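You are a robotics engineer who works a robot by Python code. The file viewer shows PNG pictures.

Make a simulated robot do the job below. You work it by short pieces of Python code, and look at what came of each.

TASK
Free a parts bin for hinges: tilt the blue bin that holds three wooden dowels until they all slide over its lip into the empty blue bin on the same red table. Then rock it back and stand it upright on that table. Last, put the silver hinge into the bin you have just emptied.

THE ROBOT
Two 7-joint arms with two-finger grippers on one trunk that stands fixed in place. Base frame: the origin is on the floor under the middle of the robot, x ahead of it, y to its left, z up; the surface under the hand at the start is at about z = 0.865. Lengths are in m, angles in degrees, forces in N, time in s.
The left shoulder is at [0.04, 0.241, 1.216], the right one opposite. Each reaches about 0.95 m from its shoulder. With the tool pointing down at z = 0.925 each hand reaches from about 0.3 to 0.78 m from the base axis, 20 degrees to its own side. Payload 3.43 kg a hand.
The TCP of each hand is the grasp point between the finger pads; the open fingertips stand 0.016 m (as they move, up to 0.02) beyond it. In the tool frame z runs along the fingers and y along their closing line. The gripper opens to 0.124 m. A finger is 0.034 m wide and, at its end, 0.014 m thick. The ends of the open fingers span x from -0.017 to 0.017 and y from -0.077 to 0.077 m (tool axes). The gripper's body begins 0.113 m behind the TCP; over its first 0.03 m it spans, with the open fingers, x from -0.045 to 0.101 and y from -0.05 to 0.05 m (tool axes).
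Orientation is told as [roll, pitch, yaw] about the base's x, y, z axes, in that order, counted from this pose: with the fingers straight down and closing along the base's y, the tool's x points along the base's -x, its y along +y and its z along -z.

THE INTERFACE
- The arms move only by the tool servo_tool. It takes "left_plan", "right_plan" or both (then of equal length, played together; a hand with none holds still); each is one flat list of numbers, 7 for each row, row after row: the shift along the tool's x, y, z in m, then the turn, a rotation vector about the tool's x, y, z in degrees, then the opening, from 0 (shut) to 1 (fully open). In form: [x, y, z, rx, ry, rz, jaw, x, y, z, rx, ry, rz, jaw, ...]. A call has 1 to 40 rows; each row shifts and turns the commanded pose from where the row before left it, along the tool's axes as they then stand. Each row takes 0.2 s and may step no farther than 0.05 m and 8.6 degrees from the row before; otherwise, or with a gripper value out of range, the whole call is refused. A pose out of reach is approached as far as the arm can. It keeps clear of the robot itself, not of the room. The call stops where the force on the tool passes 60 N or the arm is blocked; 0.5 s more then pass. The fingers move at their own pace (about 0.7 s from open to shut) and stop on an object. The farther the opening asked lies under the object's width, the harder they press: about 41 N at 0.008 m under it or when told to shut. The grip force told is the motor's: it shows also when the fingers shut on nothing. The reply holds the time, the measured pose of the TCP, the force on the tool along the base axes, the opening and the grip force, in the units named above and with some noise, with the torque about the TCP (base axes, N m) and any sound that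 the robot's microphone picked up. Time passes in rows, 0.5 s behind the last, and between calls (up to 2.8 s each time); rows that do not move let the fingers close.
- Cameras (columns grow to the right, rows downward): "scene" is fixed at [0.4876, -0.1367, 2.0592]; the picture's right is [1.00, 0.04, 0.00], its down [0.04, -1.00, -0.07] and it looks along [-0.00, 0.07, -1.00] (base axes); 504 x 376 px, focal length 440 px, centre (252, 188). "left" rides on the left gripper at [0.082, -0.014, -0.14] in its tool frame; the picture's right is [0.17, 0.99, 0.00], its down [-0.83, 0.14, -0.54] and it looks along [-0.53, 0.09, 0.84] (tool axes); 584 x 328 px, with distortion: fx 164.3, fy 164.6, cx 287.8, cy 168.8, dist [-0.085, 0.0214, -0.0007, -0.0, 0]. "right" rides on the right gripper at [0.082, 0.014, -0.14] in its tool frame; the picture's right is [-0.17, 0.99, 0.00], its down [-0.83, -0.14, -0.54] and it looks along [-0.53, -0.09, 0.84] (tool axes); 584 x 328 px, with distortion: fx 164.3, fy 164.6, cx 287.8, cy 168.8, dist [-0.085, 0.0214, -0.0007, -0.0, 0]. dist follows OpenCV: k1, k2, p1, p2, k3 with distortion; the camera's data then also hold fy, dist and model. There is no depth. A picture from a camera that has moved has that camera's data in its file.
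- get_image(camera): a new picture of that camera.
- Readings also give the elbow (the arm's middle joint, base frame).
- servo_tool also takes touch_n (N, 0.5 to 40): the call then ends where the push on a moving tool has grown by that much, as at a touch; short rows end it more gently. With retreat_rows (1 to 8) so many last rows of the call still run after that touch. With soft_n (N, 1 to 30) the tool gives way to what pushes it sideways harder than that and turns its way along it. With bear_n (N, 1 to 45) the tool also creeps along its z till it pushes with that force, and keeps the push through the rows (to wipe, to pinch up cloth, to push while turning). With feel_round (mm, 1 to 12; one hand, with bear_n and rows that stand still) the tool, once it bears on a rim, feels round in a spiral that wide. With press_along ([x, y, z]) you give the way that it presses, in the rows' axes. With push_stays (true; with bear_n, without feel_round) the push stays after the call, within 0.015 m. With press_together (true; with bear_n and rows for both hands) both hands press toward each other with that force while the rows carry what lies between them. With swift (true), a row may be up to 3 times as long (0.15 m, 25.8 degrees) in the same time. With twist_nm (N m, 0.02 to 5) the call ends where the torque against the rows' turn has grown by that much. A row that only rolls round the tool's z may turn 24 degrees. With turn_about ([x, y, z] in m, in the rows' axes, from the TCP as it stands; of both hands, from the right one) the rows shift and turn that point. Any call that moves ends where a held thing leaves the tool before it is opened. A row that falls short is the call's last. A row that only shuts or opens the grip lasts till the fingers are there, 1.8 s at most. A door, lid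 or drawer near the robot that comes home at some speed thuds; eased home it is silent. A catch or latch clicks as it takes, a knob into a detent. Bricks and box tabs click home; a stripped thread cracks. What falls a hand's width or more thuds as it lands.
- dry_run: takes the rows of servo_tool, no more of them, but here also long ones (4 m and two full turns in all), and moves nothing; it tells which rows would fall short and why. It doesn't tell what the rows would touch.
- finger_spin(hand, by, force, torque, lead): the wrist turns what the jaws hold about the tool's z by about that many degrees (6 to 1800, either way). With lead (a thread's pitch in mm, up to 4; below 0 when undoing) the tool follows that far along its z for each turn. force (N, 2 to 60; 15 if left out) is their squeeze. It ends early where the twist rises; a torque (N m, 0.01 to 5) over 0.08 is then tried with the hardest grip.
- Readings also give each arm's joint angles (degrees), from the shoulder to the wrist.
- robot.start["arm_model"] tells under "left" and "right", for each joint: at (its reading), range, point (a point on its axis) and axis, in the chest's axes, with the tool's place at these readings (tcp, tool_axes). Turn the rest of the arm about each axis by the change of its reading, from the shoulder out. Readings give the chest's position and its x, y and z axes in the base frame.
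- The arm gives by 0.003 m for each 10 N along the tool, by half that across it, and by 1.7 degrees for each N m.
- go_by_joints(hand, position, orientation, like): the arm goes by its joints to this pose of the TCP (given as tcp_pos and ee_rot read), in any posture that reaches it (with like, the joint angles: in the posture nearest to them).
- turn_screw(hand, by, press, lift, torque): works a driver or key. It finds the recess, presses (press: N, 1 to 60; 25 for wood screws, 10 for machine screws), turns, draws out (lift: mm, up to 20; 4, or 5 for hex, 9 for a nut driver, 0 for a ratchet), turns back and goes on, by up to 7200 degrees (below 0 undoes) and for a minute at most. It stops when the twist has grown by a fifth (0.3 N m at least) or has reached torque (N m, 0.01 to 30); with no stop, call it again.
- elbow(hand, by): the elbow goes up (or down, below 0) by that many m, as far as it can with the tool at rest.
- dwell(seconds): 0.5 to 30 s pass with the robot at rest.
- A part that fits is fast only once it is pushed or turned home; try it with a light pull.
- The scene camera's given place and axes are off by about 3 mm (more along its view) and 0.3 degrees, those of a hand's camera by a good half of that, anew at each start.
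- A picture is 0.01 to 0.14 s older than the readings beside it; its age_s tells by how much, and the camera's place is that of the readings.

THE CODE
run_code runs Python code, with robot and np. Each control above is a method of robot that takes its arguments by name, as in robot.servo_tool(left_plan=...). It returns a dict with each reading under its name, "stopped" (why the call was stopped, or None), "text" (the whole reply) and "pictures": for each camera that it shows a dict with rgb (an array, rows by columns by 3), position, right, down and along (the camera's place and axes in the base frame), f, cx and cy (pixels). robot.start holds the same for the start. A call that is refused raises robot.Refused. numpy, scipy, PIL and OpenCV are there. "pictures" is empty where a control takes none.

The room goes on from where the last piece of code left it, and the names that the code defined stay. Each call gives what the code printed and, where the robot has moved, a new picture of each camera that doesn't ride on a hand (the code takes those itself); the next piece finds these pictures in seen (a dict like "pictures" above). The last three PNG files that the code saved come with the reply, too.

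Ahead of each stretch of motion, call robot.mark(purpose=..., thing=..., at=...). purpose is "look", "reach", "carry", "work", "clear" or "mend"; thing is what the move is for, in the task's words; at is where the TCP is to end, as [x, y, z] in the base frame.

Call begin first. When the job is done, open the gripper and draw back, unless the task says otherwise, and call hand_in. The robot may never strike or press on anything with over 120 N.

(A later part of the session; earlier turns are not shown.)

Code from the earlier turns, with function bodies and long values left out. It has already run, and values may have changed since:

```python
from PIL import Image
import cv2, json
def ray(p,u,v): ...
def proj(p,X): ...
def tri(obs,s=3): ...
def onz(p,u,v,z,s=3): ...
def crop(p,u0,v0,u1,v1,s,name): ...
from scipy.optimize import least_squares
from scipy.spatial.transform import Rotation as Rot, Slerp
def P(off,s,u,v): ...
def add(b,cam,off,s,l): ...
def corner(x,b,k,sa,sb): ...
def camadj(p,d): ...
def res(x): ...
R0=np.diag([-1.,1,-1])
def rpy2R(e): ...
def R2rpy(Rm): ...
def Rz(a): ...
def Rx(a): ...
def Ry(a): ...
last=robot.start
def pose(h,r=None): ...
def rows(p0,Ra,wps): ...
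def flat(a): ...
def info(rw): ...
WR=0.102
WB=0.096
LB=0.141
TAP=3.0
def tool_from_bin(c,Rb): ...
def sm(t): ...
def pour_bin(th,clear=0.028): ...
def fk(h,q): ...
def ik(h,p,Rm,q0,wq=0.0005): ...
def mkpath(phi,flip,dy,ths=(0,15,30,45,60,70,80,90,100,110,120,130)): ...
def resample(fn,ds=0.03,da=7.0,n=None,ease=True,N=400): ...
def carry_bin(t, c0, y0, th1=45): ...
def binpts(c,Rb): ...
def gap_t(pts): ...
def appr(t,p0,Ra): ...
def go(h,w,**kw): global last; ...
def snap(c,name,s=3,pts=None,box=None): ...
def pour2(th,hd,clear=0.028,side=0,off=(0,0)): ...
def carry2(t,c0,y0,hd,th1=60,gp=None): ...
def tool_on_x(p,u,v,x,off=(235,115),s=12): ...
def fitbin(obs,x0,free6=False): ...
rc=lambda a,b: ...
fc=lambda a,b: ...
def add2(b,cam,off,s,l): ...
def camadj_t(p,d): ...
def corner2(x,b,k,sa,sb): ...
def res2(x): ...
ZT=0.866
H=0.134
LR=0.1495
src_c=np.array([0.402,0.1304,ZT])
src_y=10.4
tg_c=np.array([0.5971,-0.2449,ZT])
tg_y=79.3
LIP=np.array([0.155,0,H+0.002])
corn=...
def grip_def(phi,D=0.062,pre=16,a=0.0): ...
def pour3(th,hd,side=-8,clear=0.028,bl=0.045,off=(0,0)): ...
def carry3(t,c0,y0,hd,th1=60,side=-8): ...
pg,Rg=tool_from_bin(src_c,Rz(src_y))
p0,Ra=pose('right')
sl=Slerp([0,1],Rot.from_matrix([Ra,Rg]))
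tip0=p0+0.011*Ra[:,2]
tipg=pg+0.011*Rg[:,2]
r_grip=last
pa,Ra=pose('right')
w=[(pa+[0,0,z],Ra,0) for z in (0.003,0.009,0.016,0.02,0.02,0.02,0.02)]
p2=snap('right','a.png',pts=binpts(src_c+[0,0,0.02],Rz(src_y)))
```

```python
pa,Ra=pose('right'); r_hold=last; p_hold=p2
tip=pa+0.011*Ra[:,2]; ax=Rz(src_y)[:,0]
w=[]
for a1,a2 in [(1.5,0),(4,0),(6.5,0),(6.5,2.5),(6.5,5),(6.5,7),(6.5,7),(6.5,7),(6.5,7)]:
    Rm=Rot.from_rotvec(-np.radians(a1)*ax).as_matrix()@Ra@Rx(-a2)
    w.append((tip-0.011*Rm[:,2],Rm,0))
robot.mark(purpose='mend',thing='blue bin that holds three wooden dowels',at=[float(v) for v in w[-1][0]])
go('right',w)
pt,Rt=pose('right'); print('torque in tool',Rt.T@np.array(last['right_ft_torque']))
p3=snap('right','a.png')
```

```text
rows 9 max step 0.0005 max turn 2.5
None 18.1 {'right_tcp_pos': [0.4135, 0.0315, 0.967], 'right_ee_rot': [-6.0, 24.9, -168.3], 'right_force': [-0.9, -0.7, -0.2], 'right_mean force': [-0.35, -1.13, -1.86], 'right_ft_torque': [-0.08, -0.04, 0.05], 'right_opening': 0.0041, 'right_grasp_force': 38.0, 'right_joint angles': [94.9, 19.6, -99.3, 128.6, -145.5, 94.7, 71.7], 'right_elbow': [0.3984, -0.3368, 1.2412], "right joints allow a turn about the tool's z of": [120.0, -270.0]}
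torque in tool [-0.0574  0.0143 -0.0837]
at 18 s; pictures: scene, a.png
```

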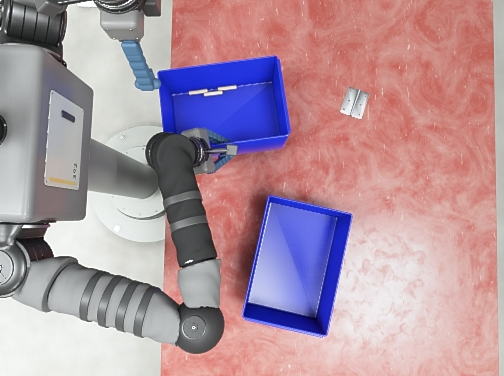

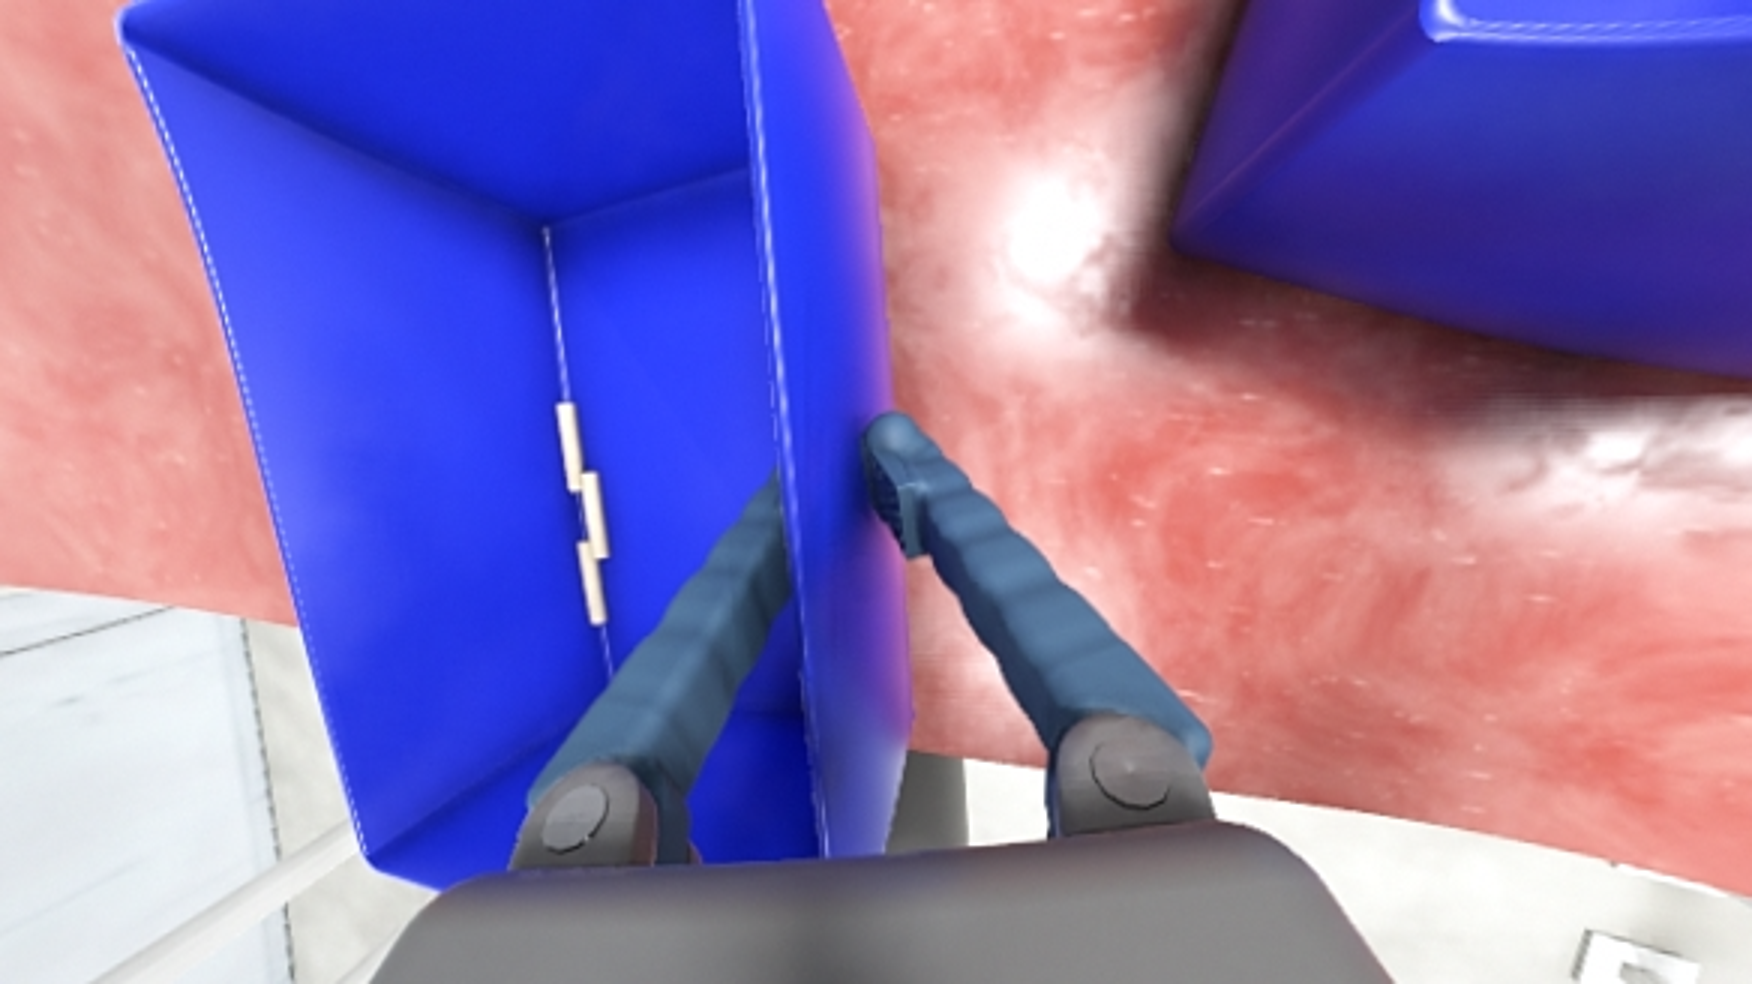

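```python
p4=robot.get_image(camera='right')['pictures']['right']
def blend(a,b,name,s=3):
    A=cv2.cvtColor(a['rgb'],cv2.COLOR_RGB2GRAY);B=cv2.cvtColor(b['rgb'],cv2.COLOR_RGB2GRAY)
    im=Image.fromarray(np.stack([A,B,B],2)); im.resize((im.width*s,im.height*s),Image.BICUBIC).save(name)
blend(p3,p4,'a.png')
def fit_in_tool(p,r,obs):
    pt,Rt=pose('right',r)
    def f(x):
        Rb=Rot.from_rotvec(x[3:]).as_matrix()
        return np.concatenate([proj(p,x[:3]+Rb@np.array(q))[0]-P((0,0),3,u,v) for q,u,v in obs])
    s=least_squares(f,np.r_[src_c+[0,0,0.02],0,0,0.18],x_scale=0.01); c=s.x[:3];Rb=Rot.from_rotvec(s.x[3:]).as_matrix()
    print('rms',np.sqrt(np.mean(s.fun**2)).round(2),'c',c,'rpy',Rot.from_matrix(Rb).as_euler('xyz',degrees=True),'tip in bin',Rb.T@(pt+0.011*Rt[:,2]-c),'tool in bin',Rot.from_matrix(Rb.T@Rt@np.diag([1.,-1,-1])).as_euler('xyz',degrees=True))
    return c,Rb
rc=lambda a,b:[a*0.148,b*0.1025,H]; fc=lambda a,b:[a*0.1373,b*0.0921,0.004]; bc=lambda a,b:[a*0.140,b*0.095,0.0]
fit_in_tool(p_hold,r_hold,[(rc(1,1),234,50),(rc(-1,1),402,806),(fc(1,1),586,222),(bc(1,-1),900,145),(bc(-1,-1),912,738)])
fit_in_tool(p3,last,[(rc(1,1),118,22),(rc(-1,1),366,864),(fc(1,1),546,229),(bc(1,-1),875,140),(bc(-1,-1),913,725)])
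crop(p4,0,0,584,328,3,'b.png')
```

```text
rms 1.46 c [0.4044 0.1296 0.8936] rpy [-0.8319 -0.3481  9.2147] tip in bin [ 0.0005 -0.0987  0.0622] tool in bin [ 20.3117 -24.4446  -0.692 ]
rms 1.01 c [0.4078 0.1229 0.8815] rpy [-7.8637  0.1153  9.8228] tip in bin [-0.0055 -0.0993  0.0626] tool in bin [ 14.6753 -25.0208  -1.7974]
at 18 s; pictures: a.png, b.png
```

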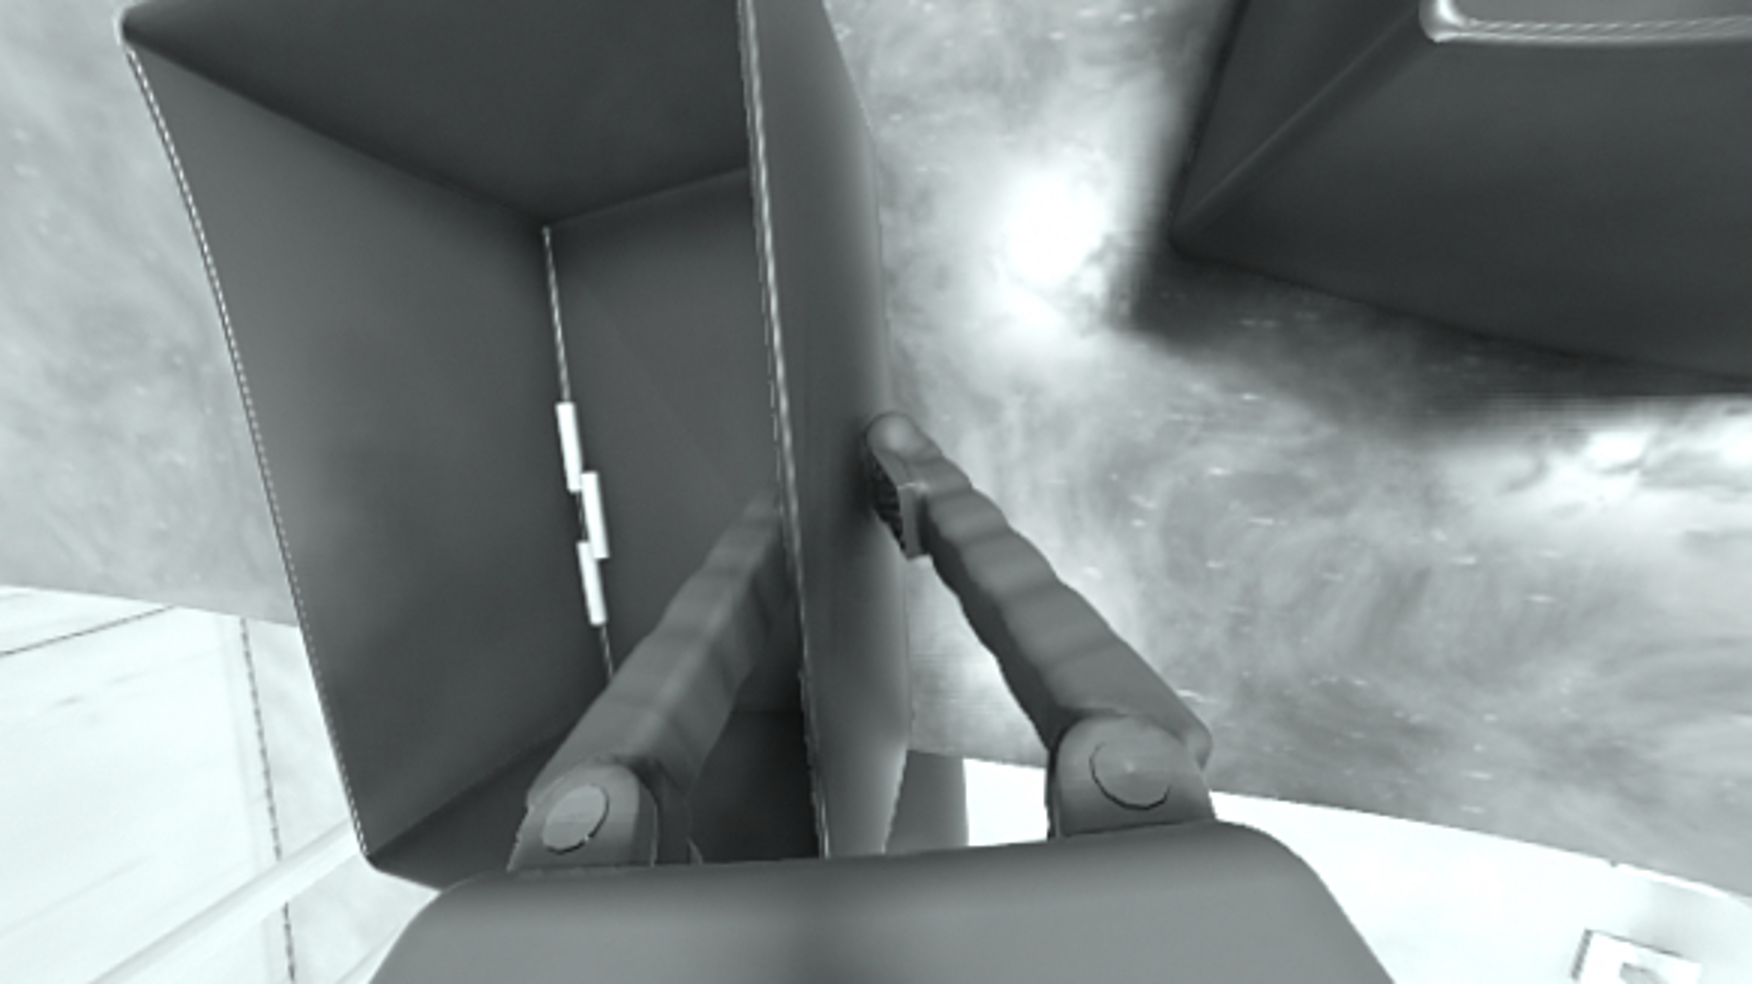

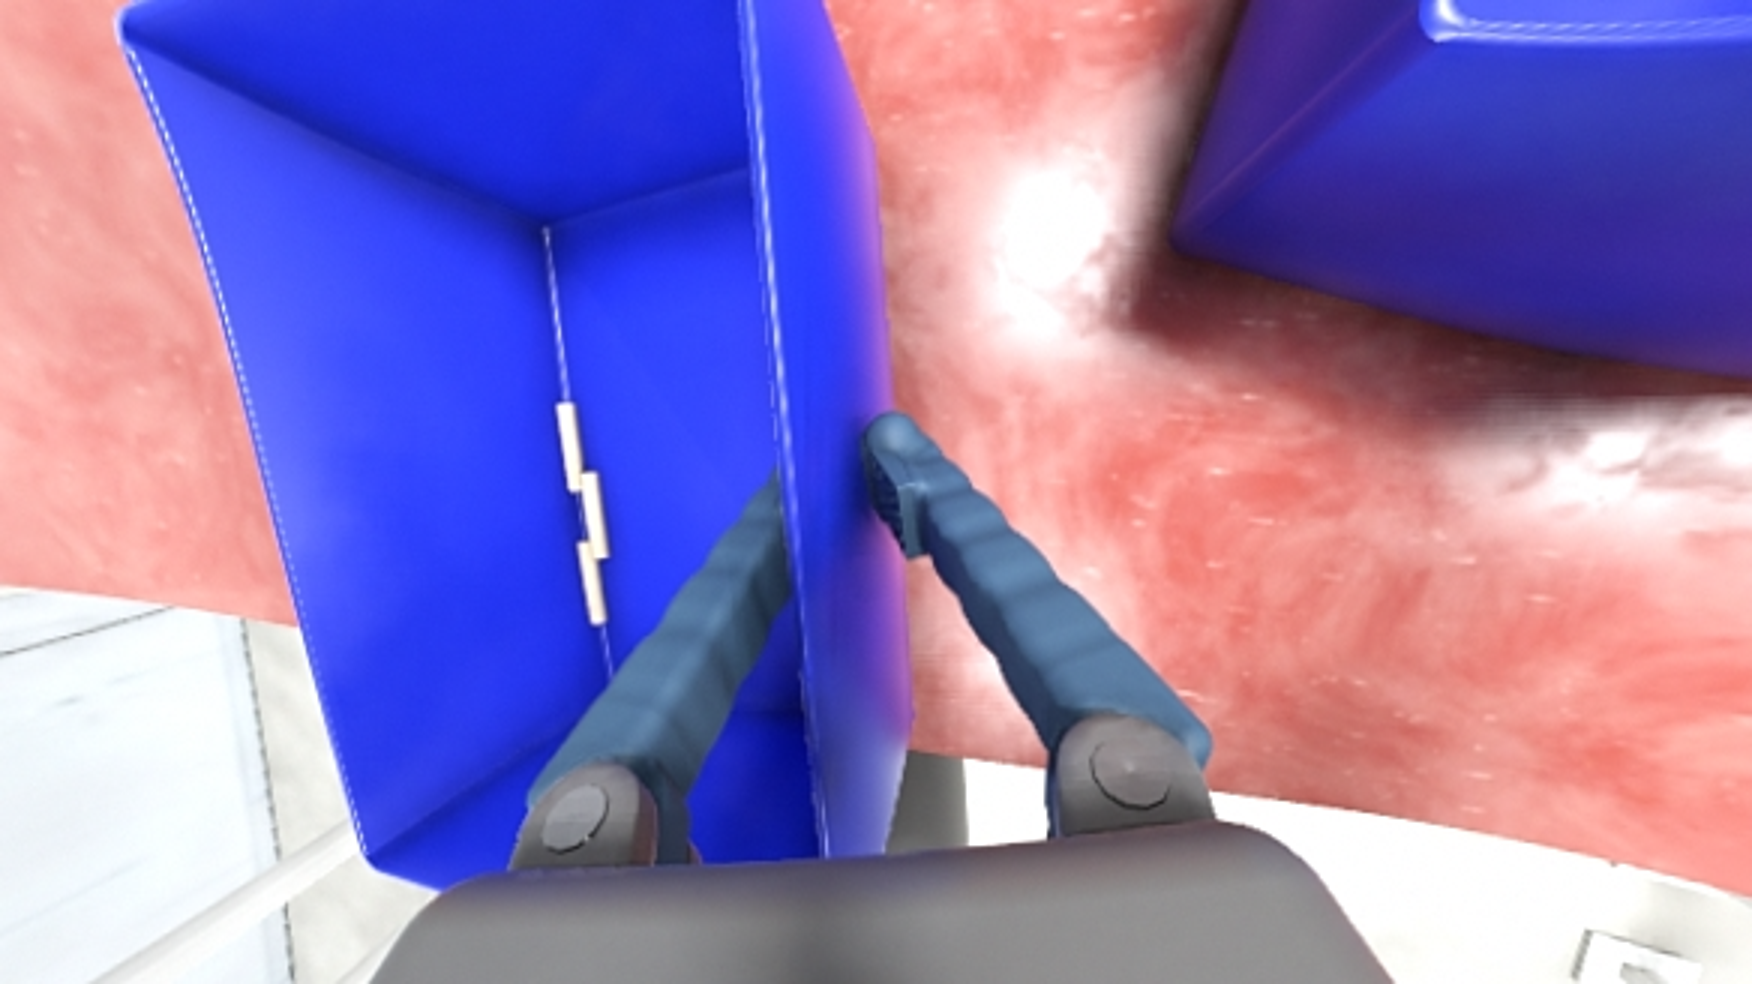

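```python
last=robot.dwell(seconds=2.0); print({k:v for k,v in last.items() if k.startswith('right') or k=='clock'})
p5=robot.get_image(camera='right')['pictures']['right']
blend(p3,p5,'a.png')
```

```text
{'clock': 20.1, 'right_tcp_pos': [0.4137, 0.0316, 0.9673], 'right_ee_rot': [-5.6, 24.9, -168.0], 'right_force': [-0.3, 0.4, -2.8], 'right_mean force': [-0.55, -0.41, -1.99], 'right_ft_torque': [-0.09, -0.02, -0.02], 'right_opening': 0.0041, 'right_grasp_force': 38.6, 'right_joint angles': [95.0, 19.4, -99.4, 128.5, -145.4, 94.8, 71.6], 'right_elbow': [0.3948, -0.3335, 1.2444]}
at 20 s; pictures: scene, a.png
```

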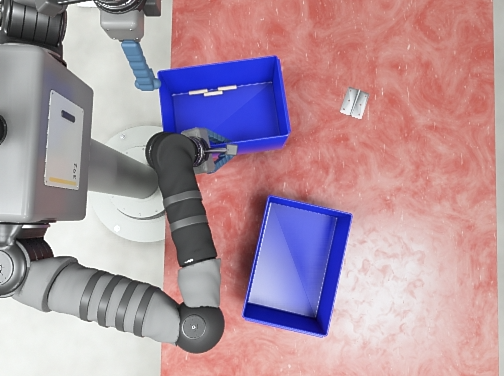

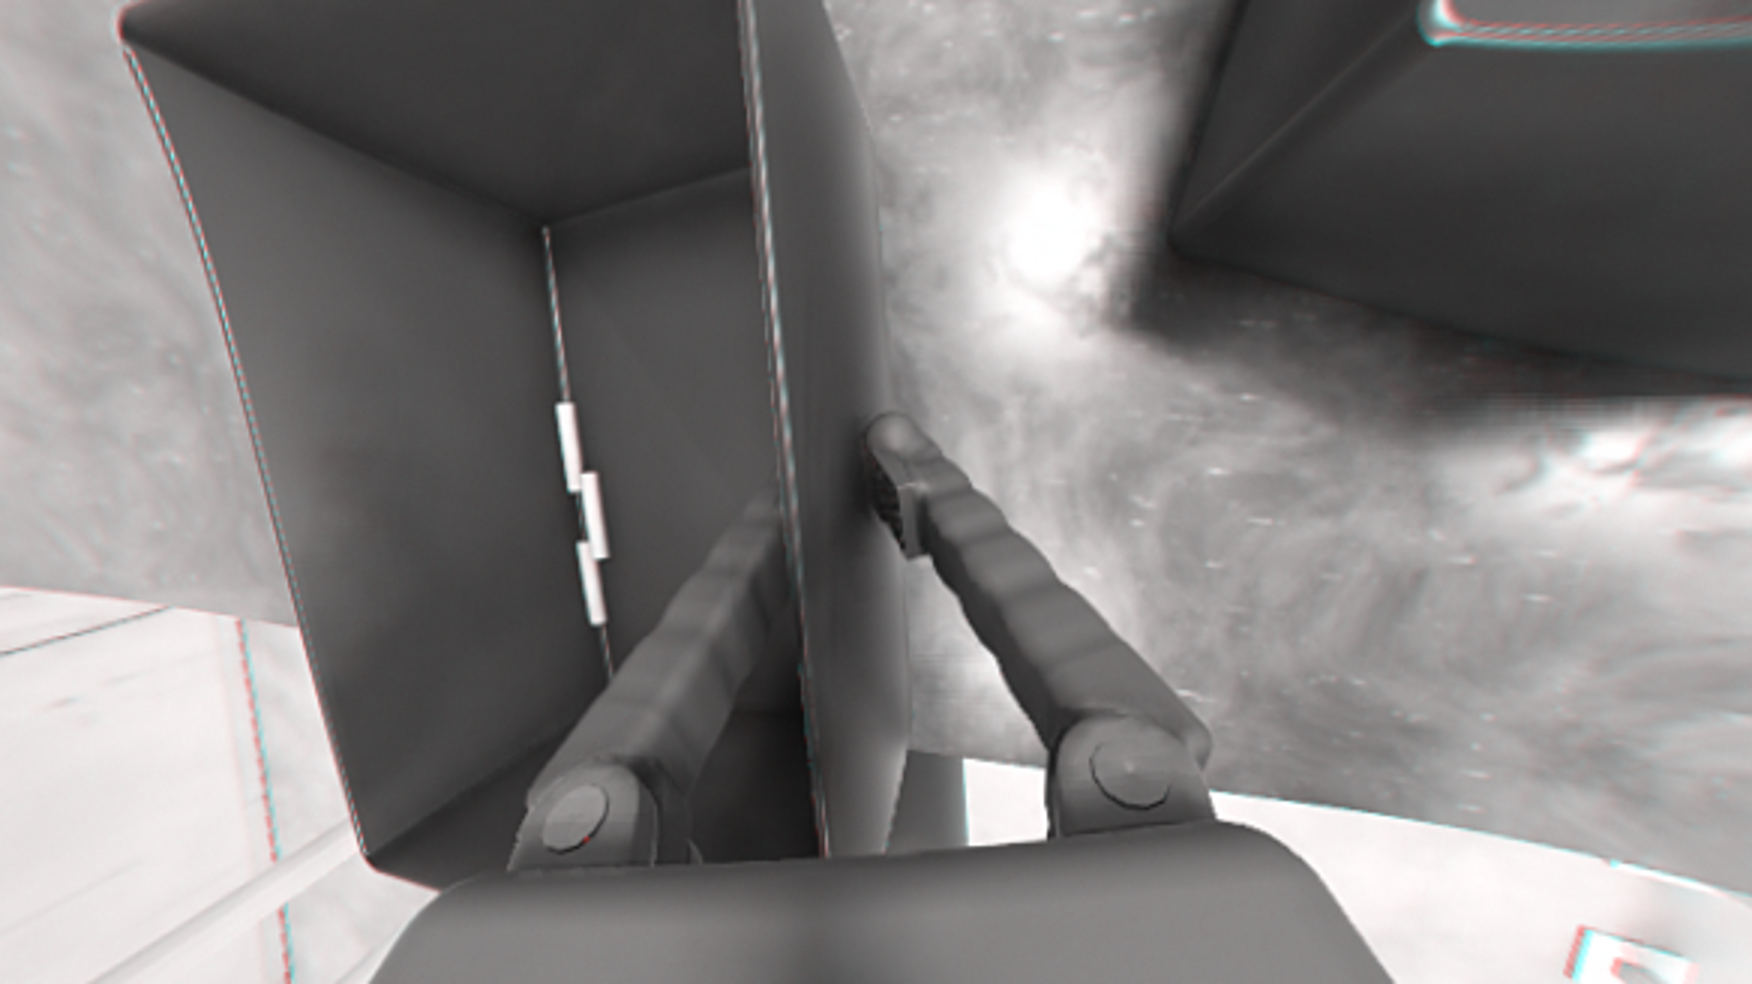

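```python
pa,Ra=pose('right'); tip=pa+0.011*Ra[:,2]
w=[]
for a2 in (3,7,11,12,12,12,12,12,12,12):
    Rm=Ra@Rx(-a2); w.append((tip-0.011*Rm[:,2],Rm,0))
robot.mark(purpose='mend',thing='blue bin that holds three wooden dowels',at=[float(v) for v in w[-1][0]])
go('right',w)
pt,Rt=pose('right'); print('torque in tool',Rt.T@np.array(last['right_ft_torque']))
p6=snap('right','a.png')
```

```text
rows 10 max step 0.0008 max turn 4.0
None 22.2 {'right_tcp_pos': [0.4134, 0.0324, 0.9679], 'right_ee_rot': [6.0, 24.8, -168.2], 'right_force': [-0.3, -1.2, -1.3], 'right_mean force': [-0.1, -0.7, -1.04], 'right_ft_torque': [0.08, -0.25, 0.03], 'right_opening': 0.0043, 'right_grasp_force': 37.9, 'right_joint angles': [100.2, 9.6, -103.0, 123.4, -143.9, 104.9, 72.7], 'right_elbow': [0.4025, -0.2734, 1.2701], "right joints allow a turn about the tool's z of": [120.0, -270.0]}
torque in tool [0.0373 0.2613 0.0115]
at 22 s; pictures: scene, a.png
```

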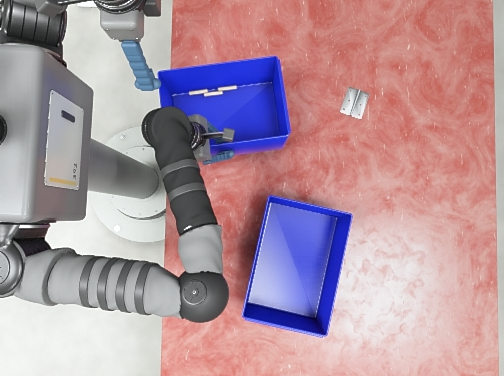

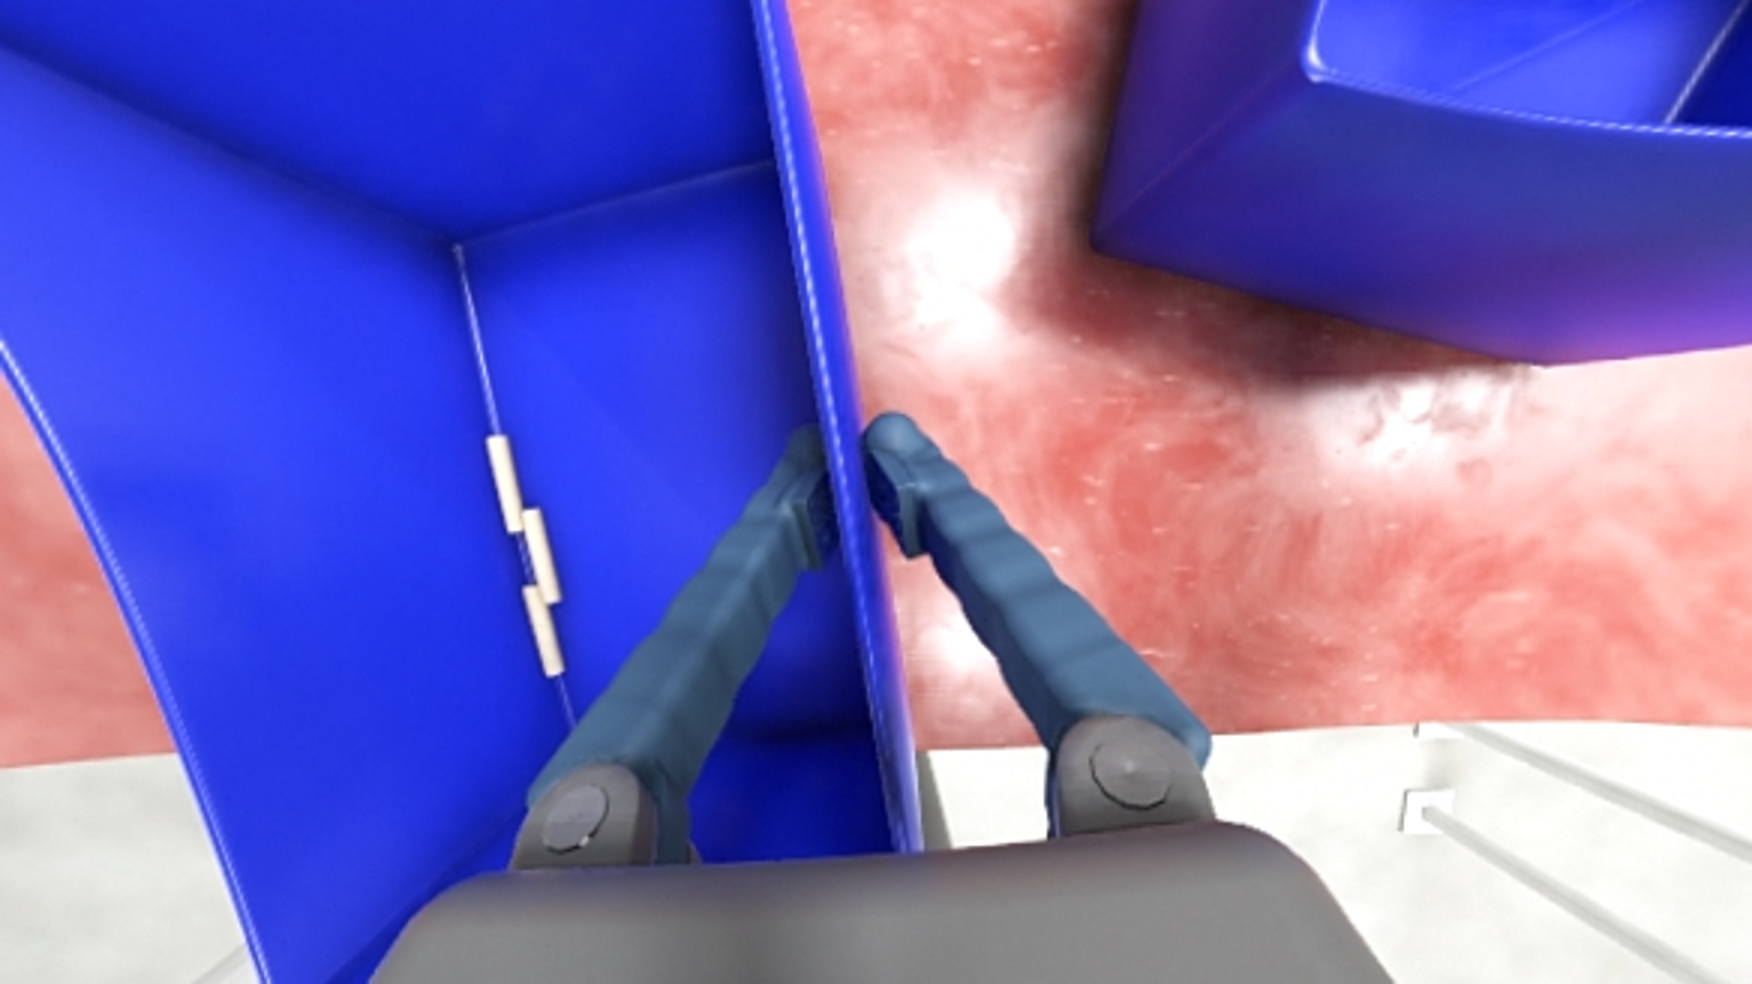

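```python
pa,Ra=pose('right'); tip=pa+0.011*Ra[:,2]
ph,Rh=pose('right',r_hold)
Rmid=Ra@Rx(19)
w=[]
for a2 in (2,7,13,18):
    Rm=Ra@Rx(a2); w.append((tip-0.011*Rm[:,2],Rm,0))
sl=Slerp([0,1],Rot.from_matrix([Ra@Rx(18),Rh@Rx(0.5)]))
for s,z in ((0.5,0.002),(0.85,0.008),(1,0.018),(1,0.028),(1,0.033)):
    Rm=sl(s).as_matrix(); w.append((tip+[0,0,z]-0.011*Rm[:,2],Rm,0))
robot.mark(purpose='mend',thing='blue bin that holds three wooden dowels',at=[float(v) for v in w[-1][0]])
go('right',w)
p7=snap('right','a.png'); blend(p_hold,p7,'b.png')
```

```text
rows 9 max step 0.01 max turn 6.0
None 24.6 {'right_tcp_pos': [0.4146, 0.0289, 0.9996], 'right_ee_rot': [-19.0, 24.8, -170.9], 'right_force': [0.1, 0.5, -3.0], 'right_ft_torque': [-0.34, -0.04, 0.0], 'right_opening': 0.0045, 'right_grasp_force': 38.9, 'right_joint angles': [90.3, 30.0, -91.4, 132.5, -141.1, 84.7, 69.2], 'right_elbow': [0.3715, -0.3952, 1.2146], "right joints allow a turn about the tool's z of": [130.0, -340.0]}
at 25 s; pictures: scene, a.png, b.png
```

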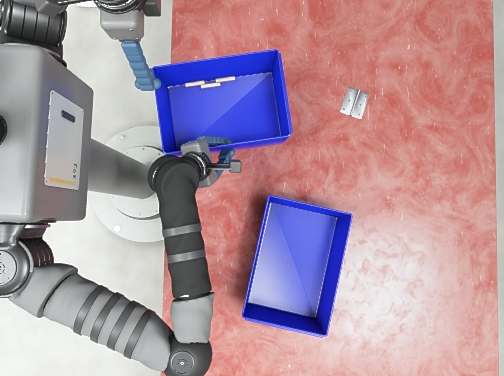

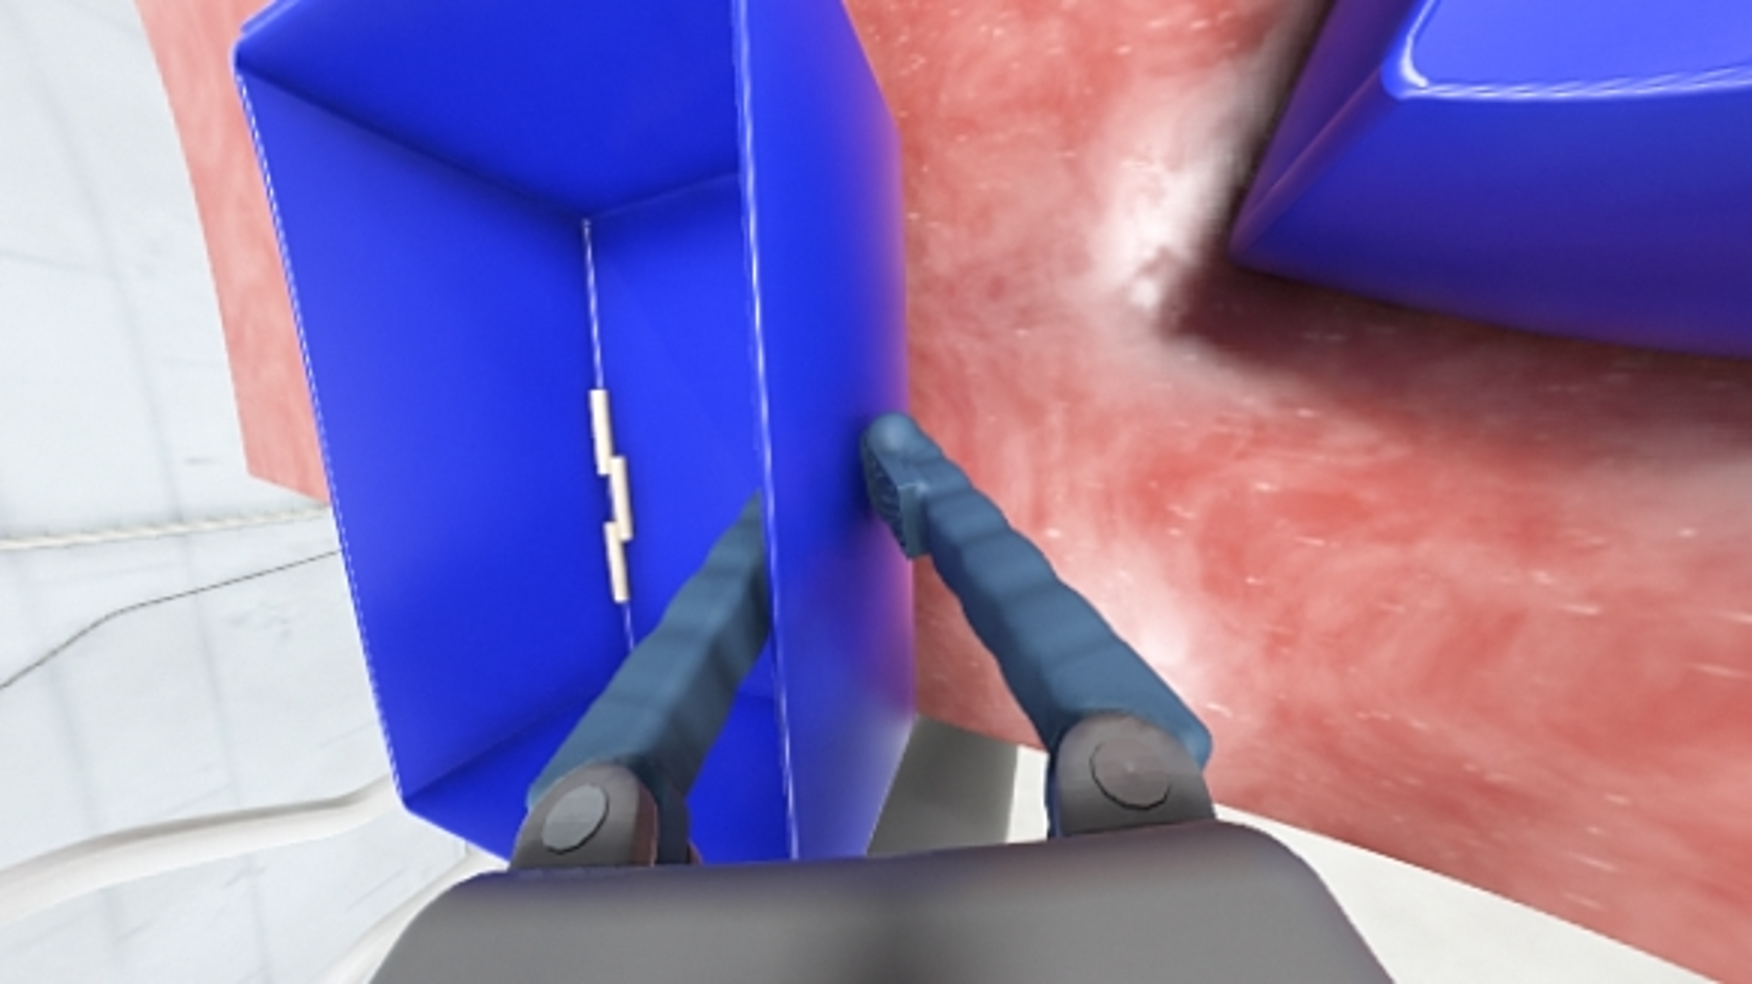

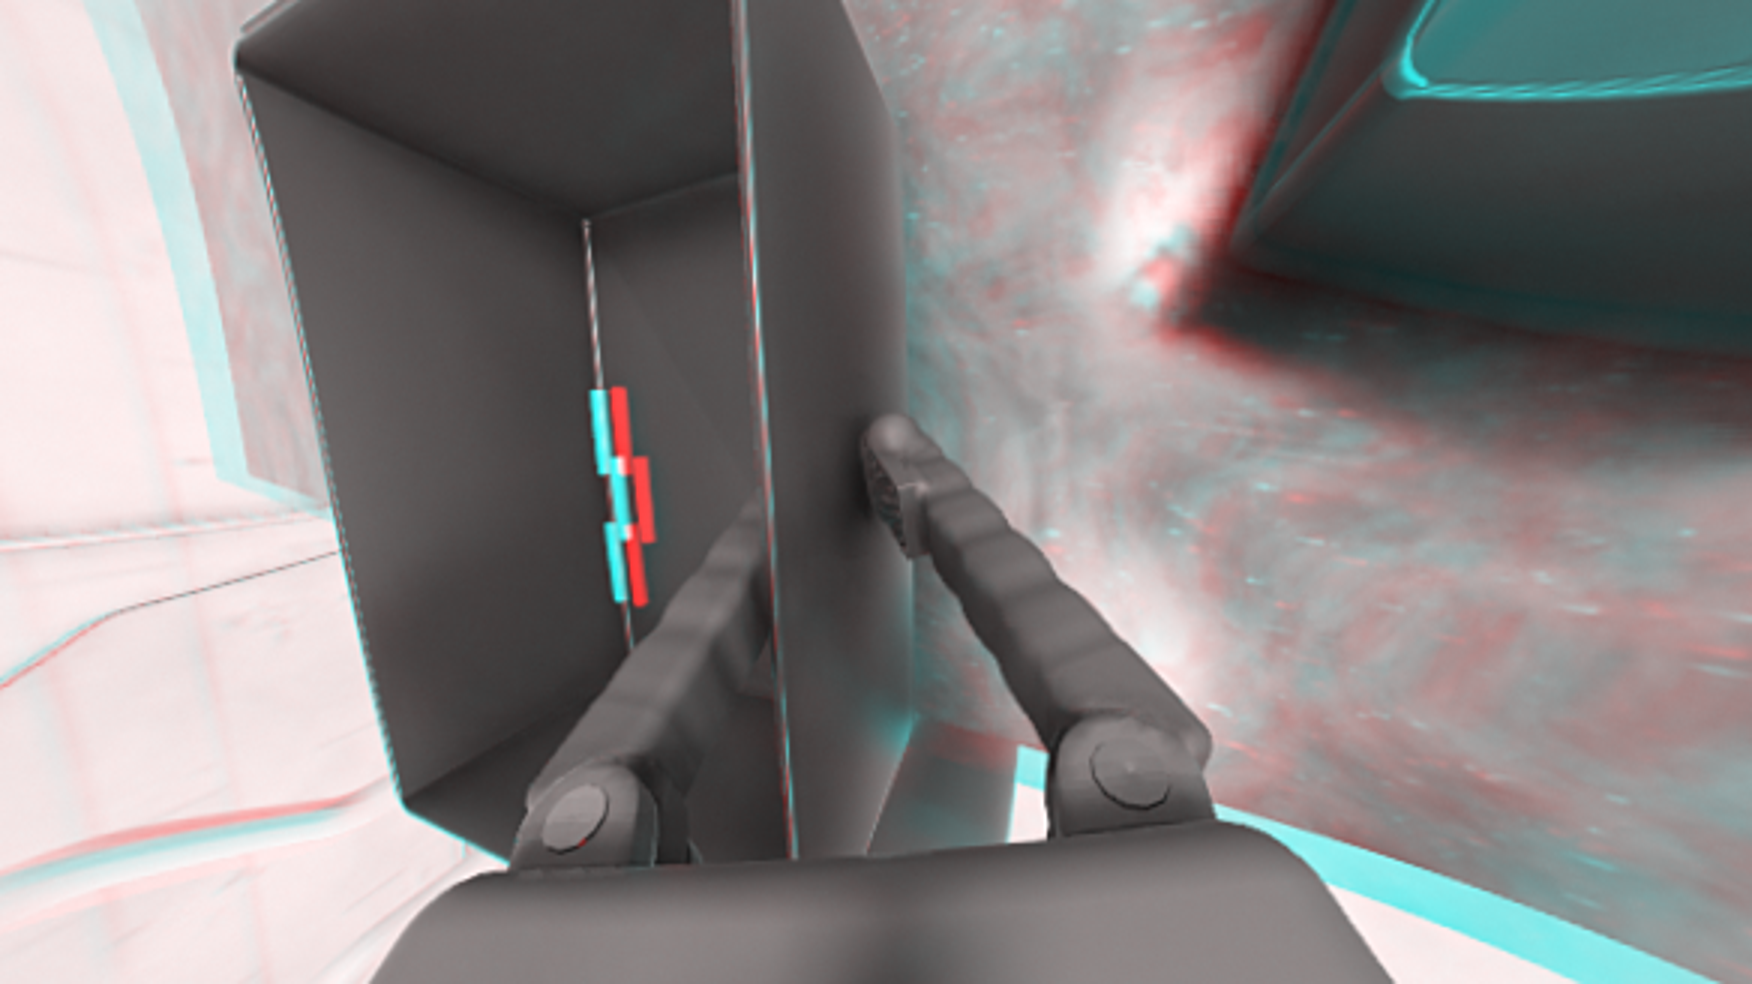

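```python
pq,Rq=pose('right',r_grip); pq=pq+[0.001,0,0.001]
g_p=Rz(src_y).T@(pq-src_c); g_R=Rz(src_y).T@Rq
print(g_p,g_R)
def bin_from_tool(p,Rm):
    Rb=Rm@g_R.T; return p-Rb@g_p,Rb
HD=-115;SIDE=-8
def pour4(th,clear=0.028,bl=0.048,at=0.055):
    Rb=Rz(HD)@Rx(SIDE)@Ry(th); a=Rz(HD)[:,0]
    lip=tg_c+Rz(tg_y)@np.array([at,0,0])+a*(0.10*(1-sm((th-20)/70.)))
    c=lip-Rb@(LIP+[0,bl,0])
    c[2]+=ZT+H+clear-(c+corn@Rb.T)[:,2].min()
    return c,Rb
def carry4(t,c0,Rb0,th1=70):
    c1,Rb1=pour4(th1)
    e0=Rot.from_matrix(Rb0).as_euler('ZXY',degrees=True)
    u=sm((t-0.05)/0.85)
    yaw=e0[0]+(HD-e0[0])*sm((t-0.05)/0.85)
    th=e0[2]+(th1-e0[2])*np.clip((t-0.28)/0.72,0,1)**1.3
    Rb=Rz(yaw)@Rx(e0[1]+(SIDE-e0[1])*sm((t-0.1)/0.4))@Ry(th)
    m=np.array([0,0,H/2]); g0=c0+Rb0@m; g1=c1+Rb1@m
    c=g0+(g1-g0)*u-Rb@m
    l0=(c0+corn@Rb0.T)[:,2].min()
    low=l0+(ZT+H+0.028-l0)*(1-(1-np.clip(t/0.33,0,1))**2)
    c[2]+=low-(c+corn@Rb.T)[:,2].min()
    return c,Rb
c0,Rb0=bin_from_tool(*pose('right')); print(c0,Rot.from_matrix(Rb0).as_euler('ZXY',degrees=True))
wc=resample(lambda t:(*tool_from_bin(*carry4(t,c0,Rb0)),0),ds=0.022,da=5)
wp=[(*tool_from_bin(*pour4(th)),0) for th in range(75,126,5)]
info(rows(*pose('right'),wc))
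lf=np.array([[0.308,y,z] for y in(0.067,0.144,0.221) for z in(1.357,1.42)])
q=np.array(last['right_joint angles'])
for i,(p,Rm,j) in enumerate(wc+wp):
    q,e=ik('right',p,Rm,q);pts=fk('right',q)[2]
    seg=np.r_[np.linspace(pts[3],pts[5],15),np.linspace(pts[5],p,15)]
    cam=p+Rm@np.array([0.10,0.014,-0.14]); B=binpts(*bin_from_tool(p,Rm))
    if i%2==0: print(i,p.round(3),q.round(0),round(e,3),'el',pts[3].round(2),'wr',pts[5].round(2),'dL %.3f %.3f'%(np.linalg.norm(seg[:,None]-lf,axis=2).min(),np.linalg.norm(B[:,None]-lf,axis=2).min()),'gap %.3f cam %.3f minx %.3f'%(gap_t(B),gap_t(cam[None]),B[:,0].min()))
print(robot.dry_run(right_plan=flat(rows(*pose('right'),wc[1::2]+wp+wp[::-3]+wc[::-6])))['text'])
snap('scene','c.png',s=5,pts=binpts(c0,Rb0),box=(120,30,380,350));
```

```text
[-0.0056 -0.1019  0.0801] [[ 0.9076  0.1156  0.4036]
 [-0.0174 -0.9502  0.3113]
 [ 0.4195 -0.2895 -0.8604]]
[0.4017 0.1306 0.9201] [10.3678  0.363  -0.0075]
rows 38 max step 0.0215 max turn 4.89
0 [0.415 0.029 1.007] [  91.   30.  -91.  132. -140.   85.   69.] 0.0 el [ 0.37 -0.4   1.22] wr [ 0.33 -0.07  1.22] dL 0.194 0.295 gap 0.132 cam 0.185 minx 0.236
2 [0.415 0.028 1.044] [  95.   30.  -87.  132. -135.   87.   67.] 0.0 el [ 0.37 -0.4   1.24] wr [ 0.33 -0.07  1.25] dL 0.169 0.258 gap 0.130 cam 0.218 minx 0.237
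4 [0.414 0.016 1.084] [ 100.   30.  -84.  132. -132.   93.   71.] 0.0 el [ 0.37 -0.4   1.28] wr [ 0.32 -0.06  1.3 ] dL 0.146 0.220 gap 0.107 cam 0.256 minx 0.258
6 [0.414 0.001 1.108] [ 105.   28.  -84.  132. -131.  101.   77.] 0.0 el [ 0.36 -0.39  1.31] wr [ 0.31 -0.06  1.32] dL 0.128 0.200 gap 0.076 cam 0.280 minx 0.271
8 [ 0.415 -0.011  1.122] [ 109.   26.  -84.  130. -131.  108.   83.] 0.0 el [ 0.36 -0.37  1.33] wr [ 0.31 -0.04  1.34] dL 0.113 0.183 gap 0.053 cam 0.296 minx 0.277
10 [ 0.417 -0.02   1.134] [ 111.   25.  -84.  127. -128.  113.   87.] 0.0 el [ 0.36 -0.37  1.34] wr [ 0.31 -0.03  1.36] dL 0.102 0.164 gap 0.046 cam 0.306 minx 0.290
12 [ 0.42  -0.028  1.145] [ 112.   24.  -84.  123. -126.  117.   90.] 0.0 el [ 0.36 -0.36  1.35] wr [ 0.33 -0.03  1.37] dL 0.098 0.144 gap 0.046 cam 0.314 minx 0.300
14 [ 0.425 -0.033  1.155] [ 112.   23.  -83.  119. -124.  121.   94.] 0.0 el [ 0.36 -0.36  1.35] wr [ 0.35 -0.02  1.39] dL 0.103 0.129 gap 0.045 cam 0.320 minx 0.316
16 [ 0.431 -0.038  1.164] [ 112.   23.  -83.  115. -123.  123.   99.] 0.0 el [ 0.36 -0.36  1.35] wr [ 0.36 -0.03  1.4 ] dL 0.110 0.121 gap 0.042 cam 0.325 minx 0.337
18 [ 0.438 -0.041  1.172] [ 112.   24.  -82.  111. -122.  125.  104.] 0.0 el [ 0.36 -0.36  1.35] wr [ 0.38 -0.03  1.41] dL 0.123 0.123 gap 0.038 cam 0.328 minx 0.363
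20 [ 0.448 -0.043  1.179] [ 111.   24.  -80.  109. -122.  127.  110.] 0.0 el [ 0.36 -0.36  1.34] wr [ 0.4  -0.04  1.42] dL 0.139 0.134 gap 0.033 cam 0.330 minx 0.393
22 [ 0.458 -0.045  1.186] [ 110.   25.  -78.  106. -123.  127.  116.] 0.0 el [ 0.36 -0.37  1.34] wr [ 0.41 -0.05  1.43] dL 0.157 0.153 gap 0.028 cam 0.331 minx 0.427
24 [ 0.471 -0.046  1.193] [ 108.   26.  -76.  104. -123.  127.  123.] 0.0 el [ 0.36 -0.37  1.33] wr [ 0.43 -0.06  1.43] dL 0.175 0.176 gap 0.028 cam 0.331 minx 0.463
26 [ 0.484 -0.048  1.2  ] [ 106.   26.  -73.  102. -124.  127.  130.] 0.0 el [ 0.36 -0.38  1.32] wr [ 0.44 -0.07  1.44] dL 0.193 0.201 gap 0.028 cam 0.330 minx 0.465
28 [ 0.499 -0.049  1.207] [ 104.   28.  -70.  102. -126.  125.  138.] 0.0 el [ 0.36 -0.38  1.31] wr [ 0.45 -0.09  1.44] dL 0.209 0.226 gap 0.028 cam 0.326 minx 0.458
30 [ 0.513 -0.051  1.213] [ 101.   29.  -66.  103. -128.  123.  146.] 0.0 el [ 0.36 -0.39  1.29] wr [ 0.45 -0.11  1.44] dL 0.223 0.247 gap 0.028 cam 0.320 minx 0.454
32 [ 0.524 -0.053  1.218] [  97.   31.  -62.  106. -131.  119.  155.] 0.0 el [ 0.36 -0.41  1.27] wr [ 0.44 -0.13  1.44] dL 0.234 0.261 gap 0.028 cam 0.309 minx 0.454
34 [ 0.527 -0.055  1.221] [  90.   34.  -55.  111. -133.  113.  162.] 0.0 el [ 0.36 -0.42  1.24] wr [ 0.43 -0.15  1.42] dL 0.242 0.265 gap 0.028 cam 0.290 minx 0.457
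36 [ 0.527 -0.056  1.22 ] [  83.   37.  -49.  117. -134.  107.  168.] 0.0 el [ 0.35 -0.44  1.2 ] wr [ 0.41 -0.18  1.4 ] dL 0.249 0.267 gap 0.028 cam 0.269 minx 0.462
38 [ 0.526 -0.061  1.216] [  77.   39.  -44.  121. -135.  101.  171.] 0.0 el [ 0.33 -0.45  1.17] wr [ 0.4  -0.2   1.38] dL 0.258 0.271 gap 0.030 cam 0.250 minx 0.466
40 [ 0.521 -0.075  1.212] [  62.   39.  -31.  128. -140.   97.  172.] 0.0 el [ 0.31 -0.46  1.1 ] wr [ 0.38 -0.23  1.34] dL 0.275 0.275 gap 0.028 cam 0.223 minx 0.471
42 [ 0.511 -0.1    1.222] [  49.   39.  -18.  133. -140.   92.  172.] 0.0 el [ 0.28 -0.46  1.05] wr [ 0.36 -0.27  1.31] dL 0.290 0.277 gap 0.028 cam 0.211 minx 0.472
44 [ 0.499 -0.127  1.226] [  36.   37.   -5.  137. -137.   84.  171.] 0.0 el [ 0.24 -0.46  1.  ] wr [ 0.34 -0.31  1.28] dL 0.302 0.279 gap 0.028 cam 0.197 minx 0.472
46 [ 0.487 -0.154  1.225] [  24.   32.    6.  141. -132.   77.  168.] 0.0 el [ 0.19 -0.44  0.95] wr [ 0.32 -0.33  1.24] dL 0.313 0.287 gap 0.028 cam 0.182 minx 0.452
48 [ 0.474 -0.18   1.219] [  13.   24.   15.  142. -125.   69.  162.] 0.0 el [ 0.14 -0.4   0.9 ] wr [ 0.3  -0.35  1.19] dL 0.328 0.296 gap 0.028 cam 0.168 minx 0.429
Traceback (most recent call last):
  File "code25", line 38, in <module>
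    print(robot.dry_run(right_plan=flat(rows(*pose('right'),wc[1::2]+wp+wp[::-3]+wc[::-6])))['text'])
          ~~~~~~~~~~~~~^^^^^^^^^^^^^^^^^^^^^^^^^^^^^^^^^^^^^^^^^^^^^^^^^^^^^^^^^^^^^^^^^^^^^
Refused: plan must be a list of 7 to 280 entries
at 25 s; pictures: none, as the robot has not moved
```

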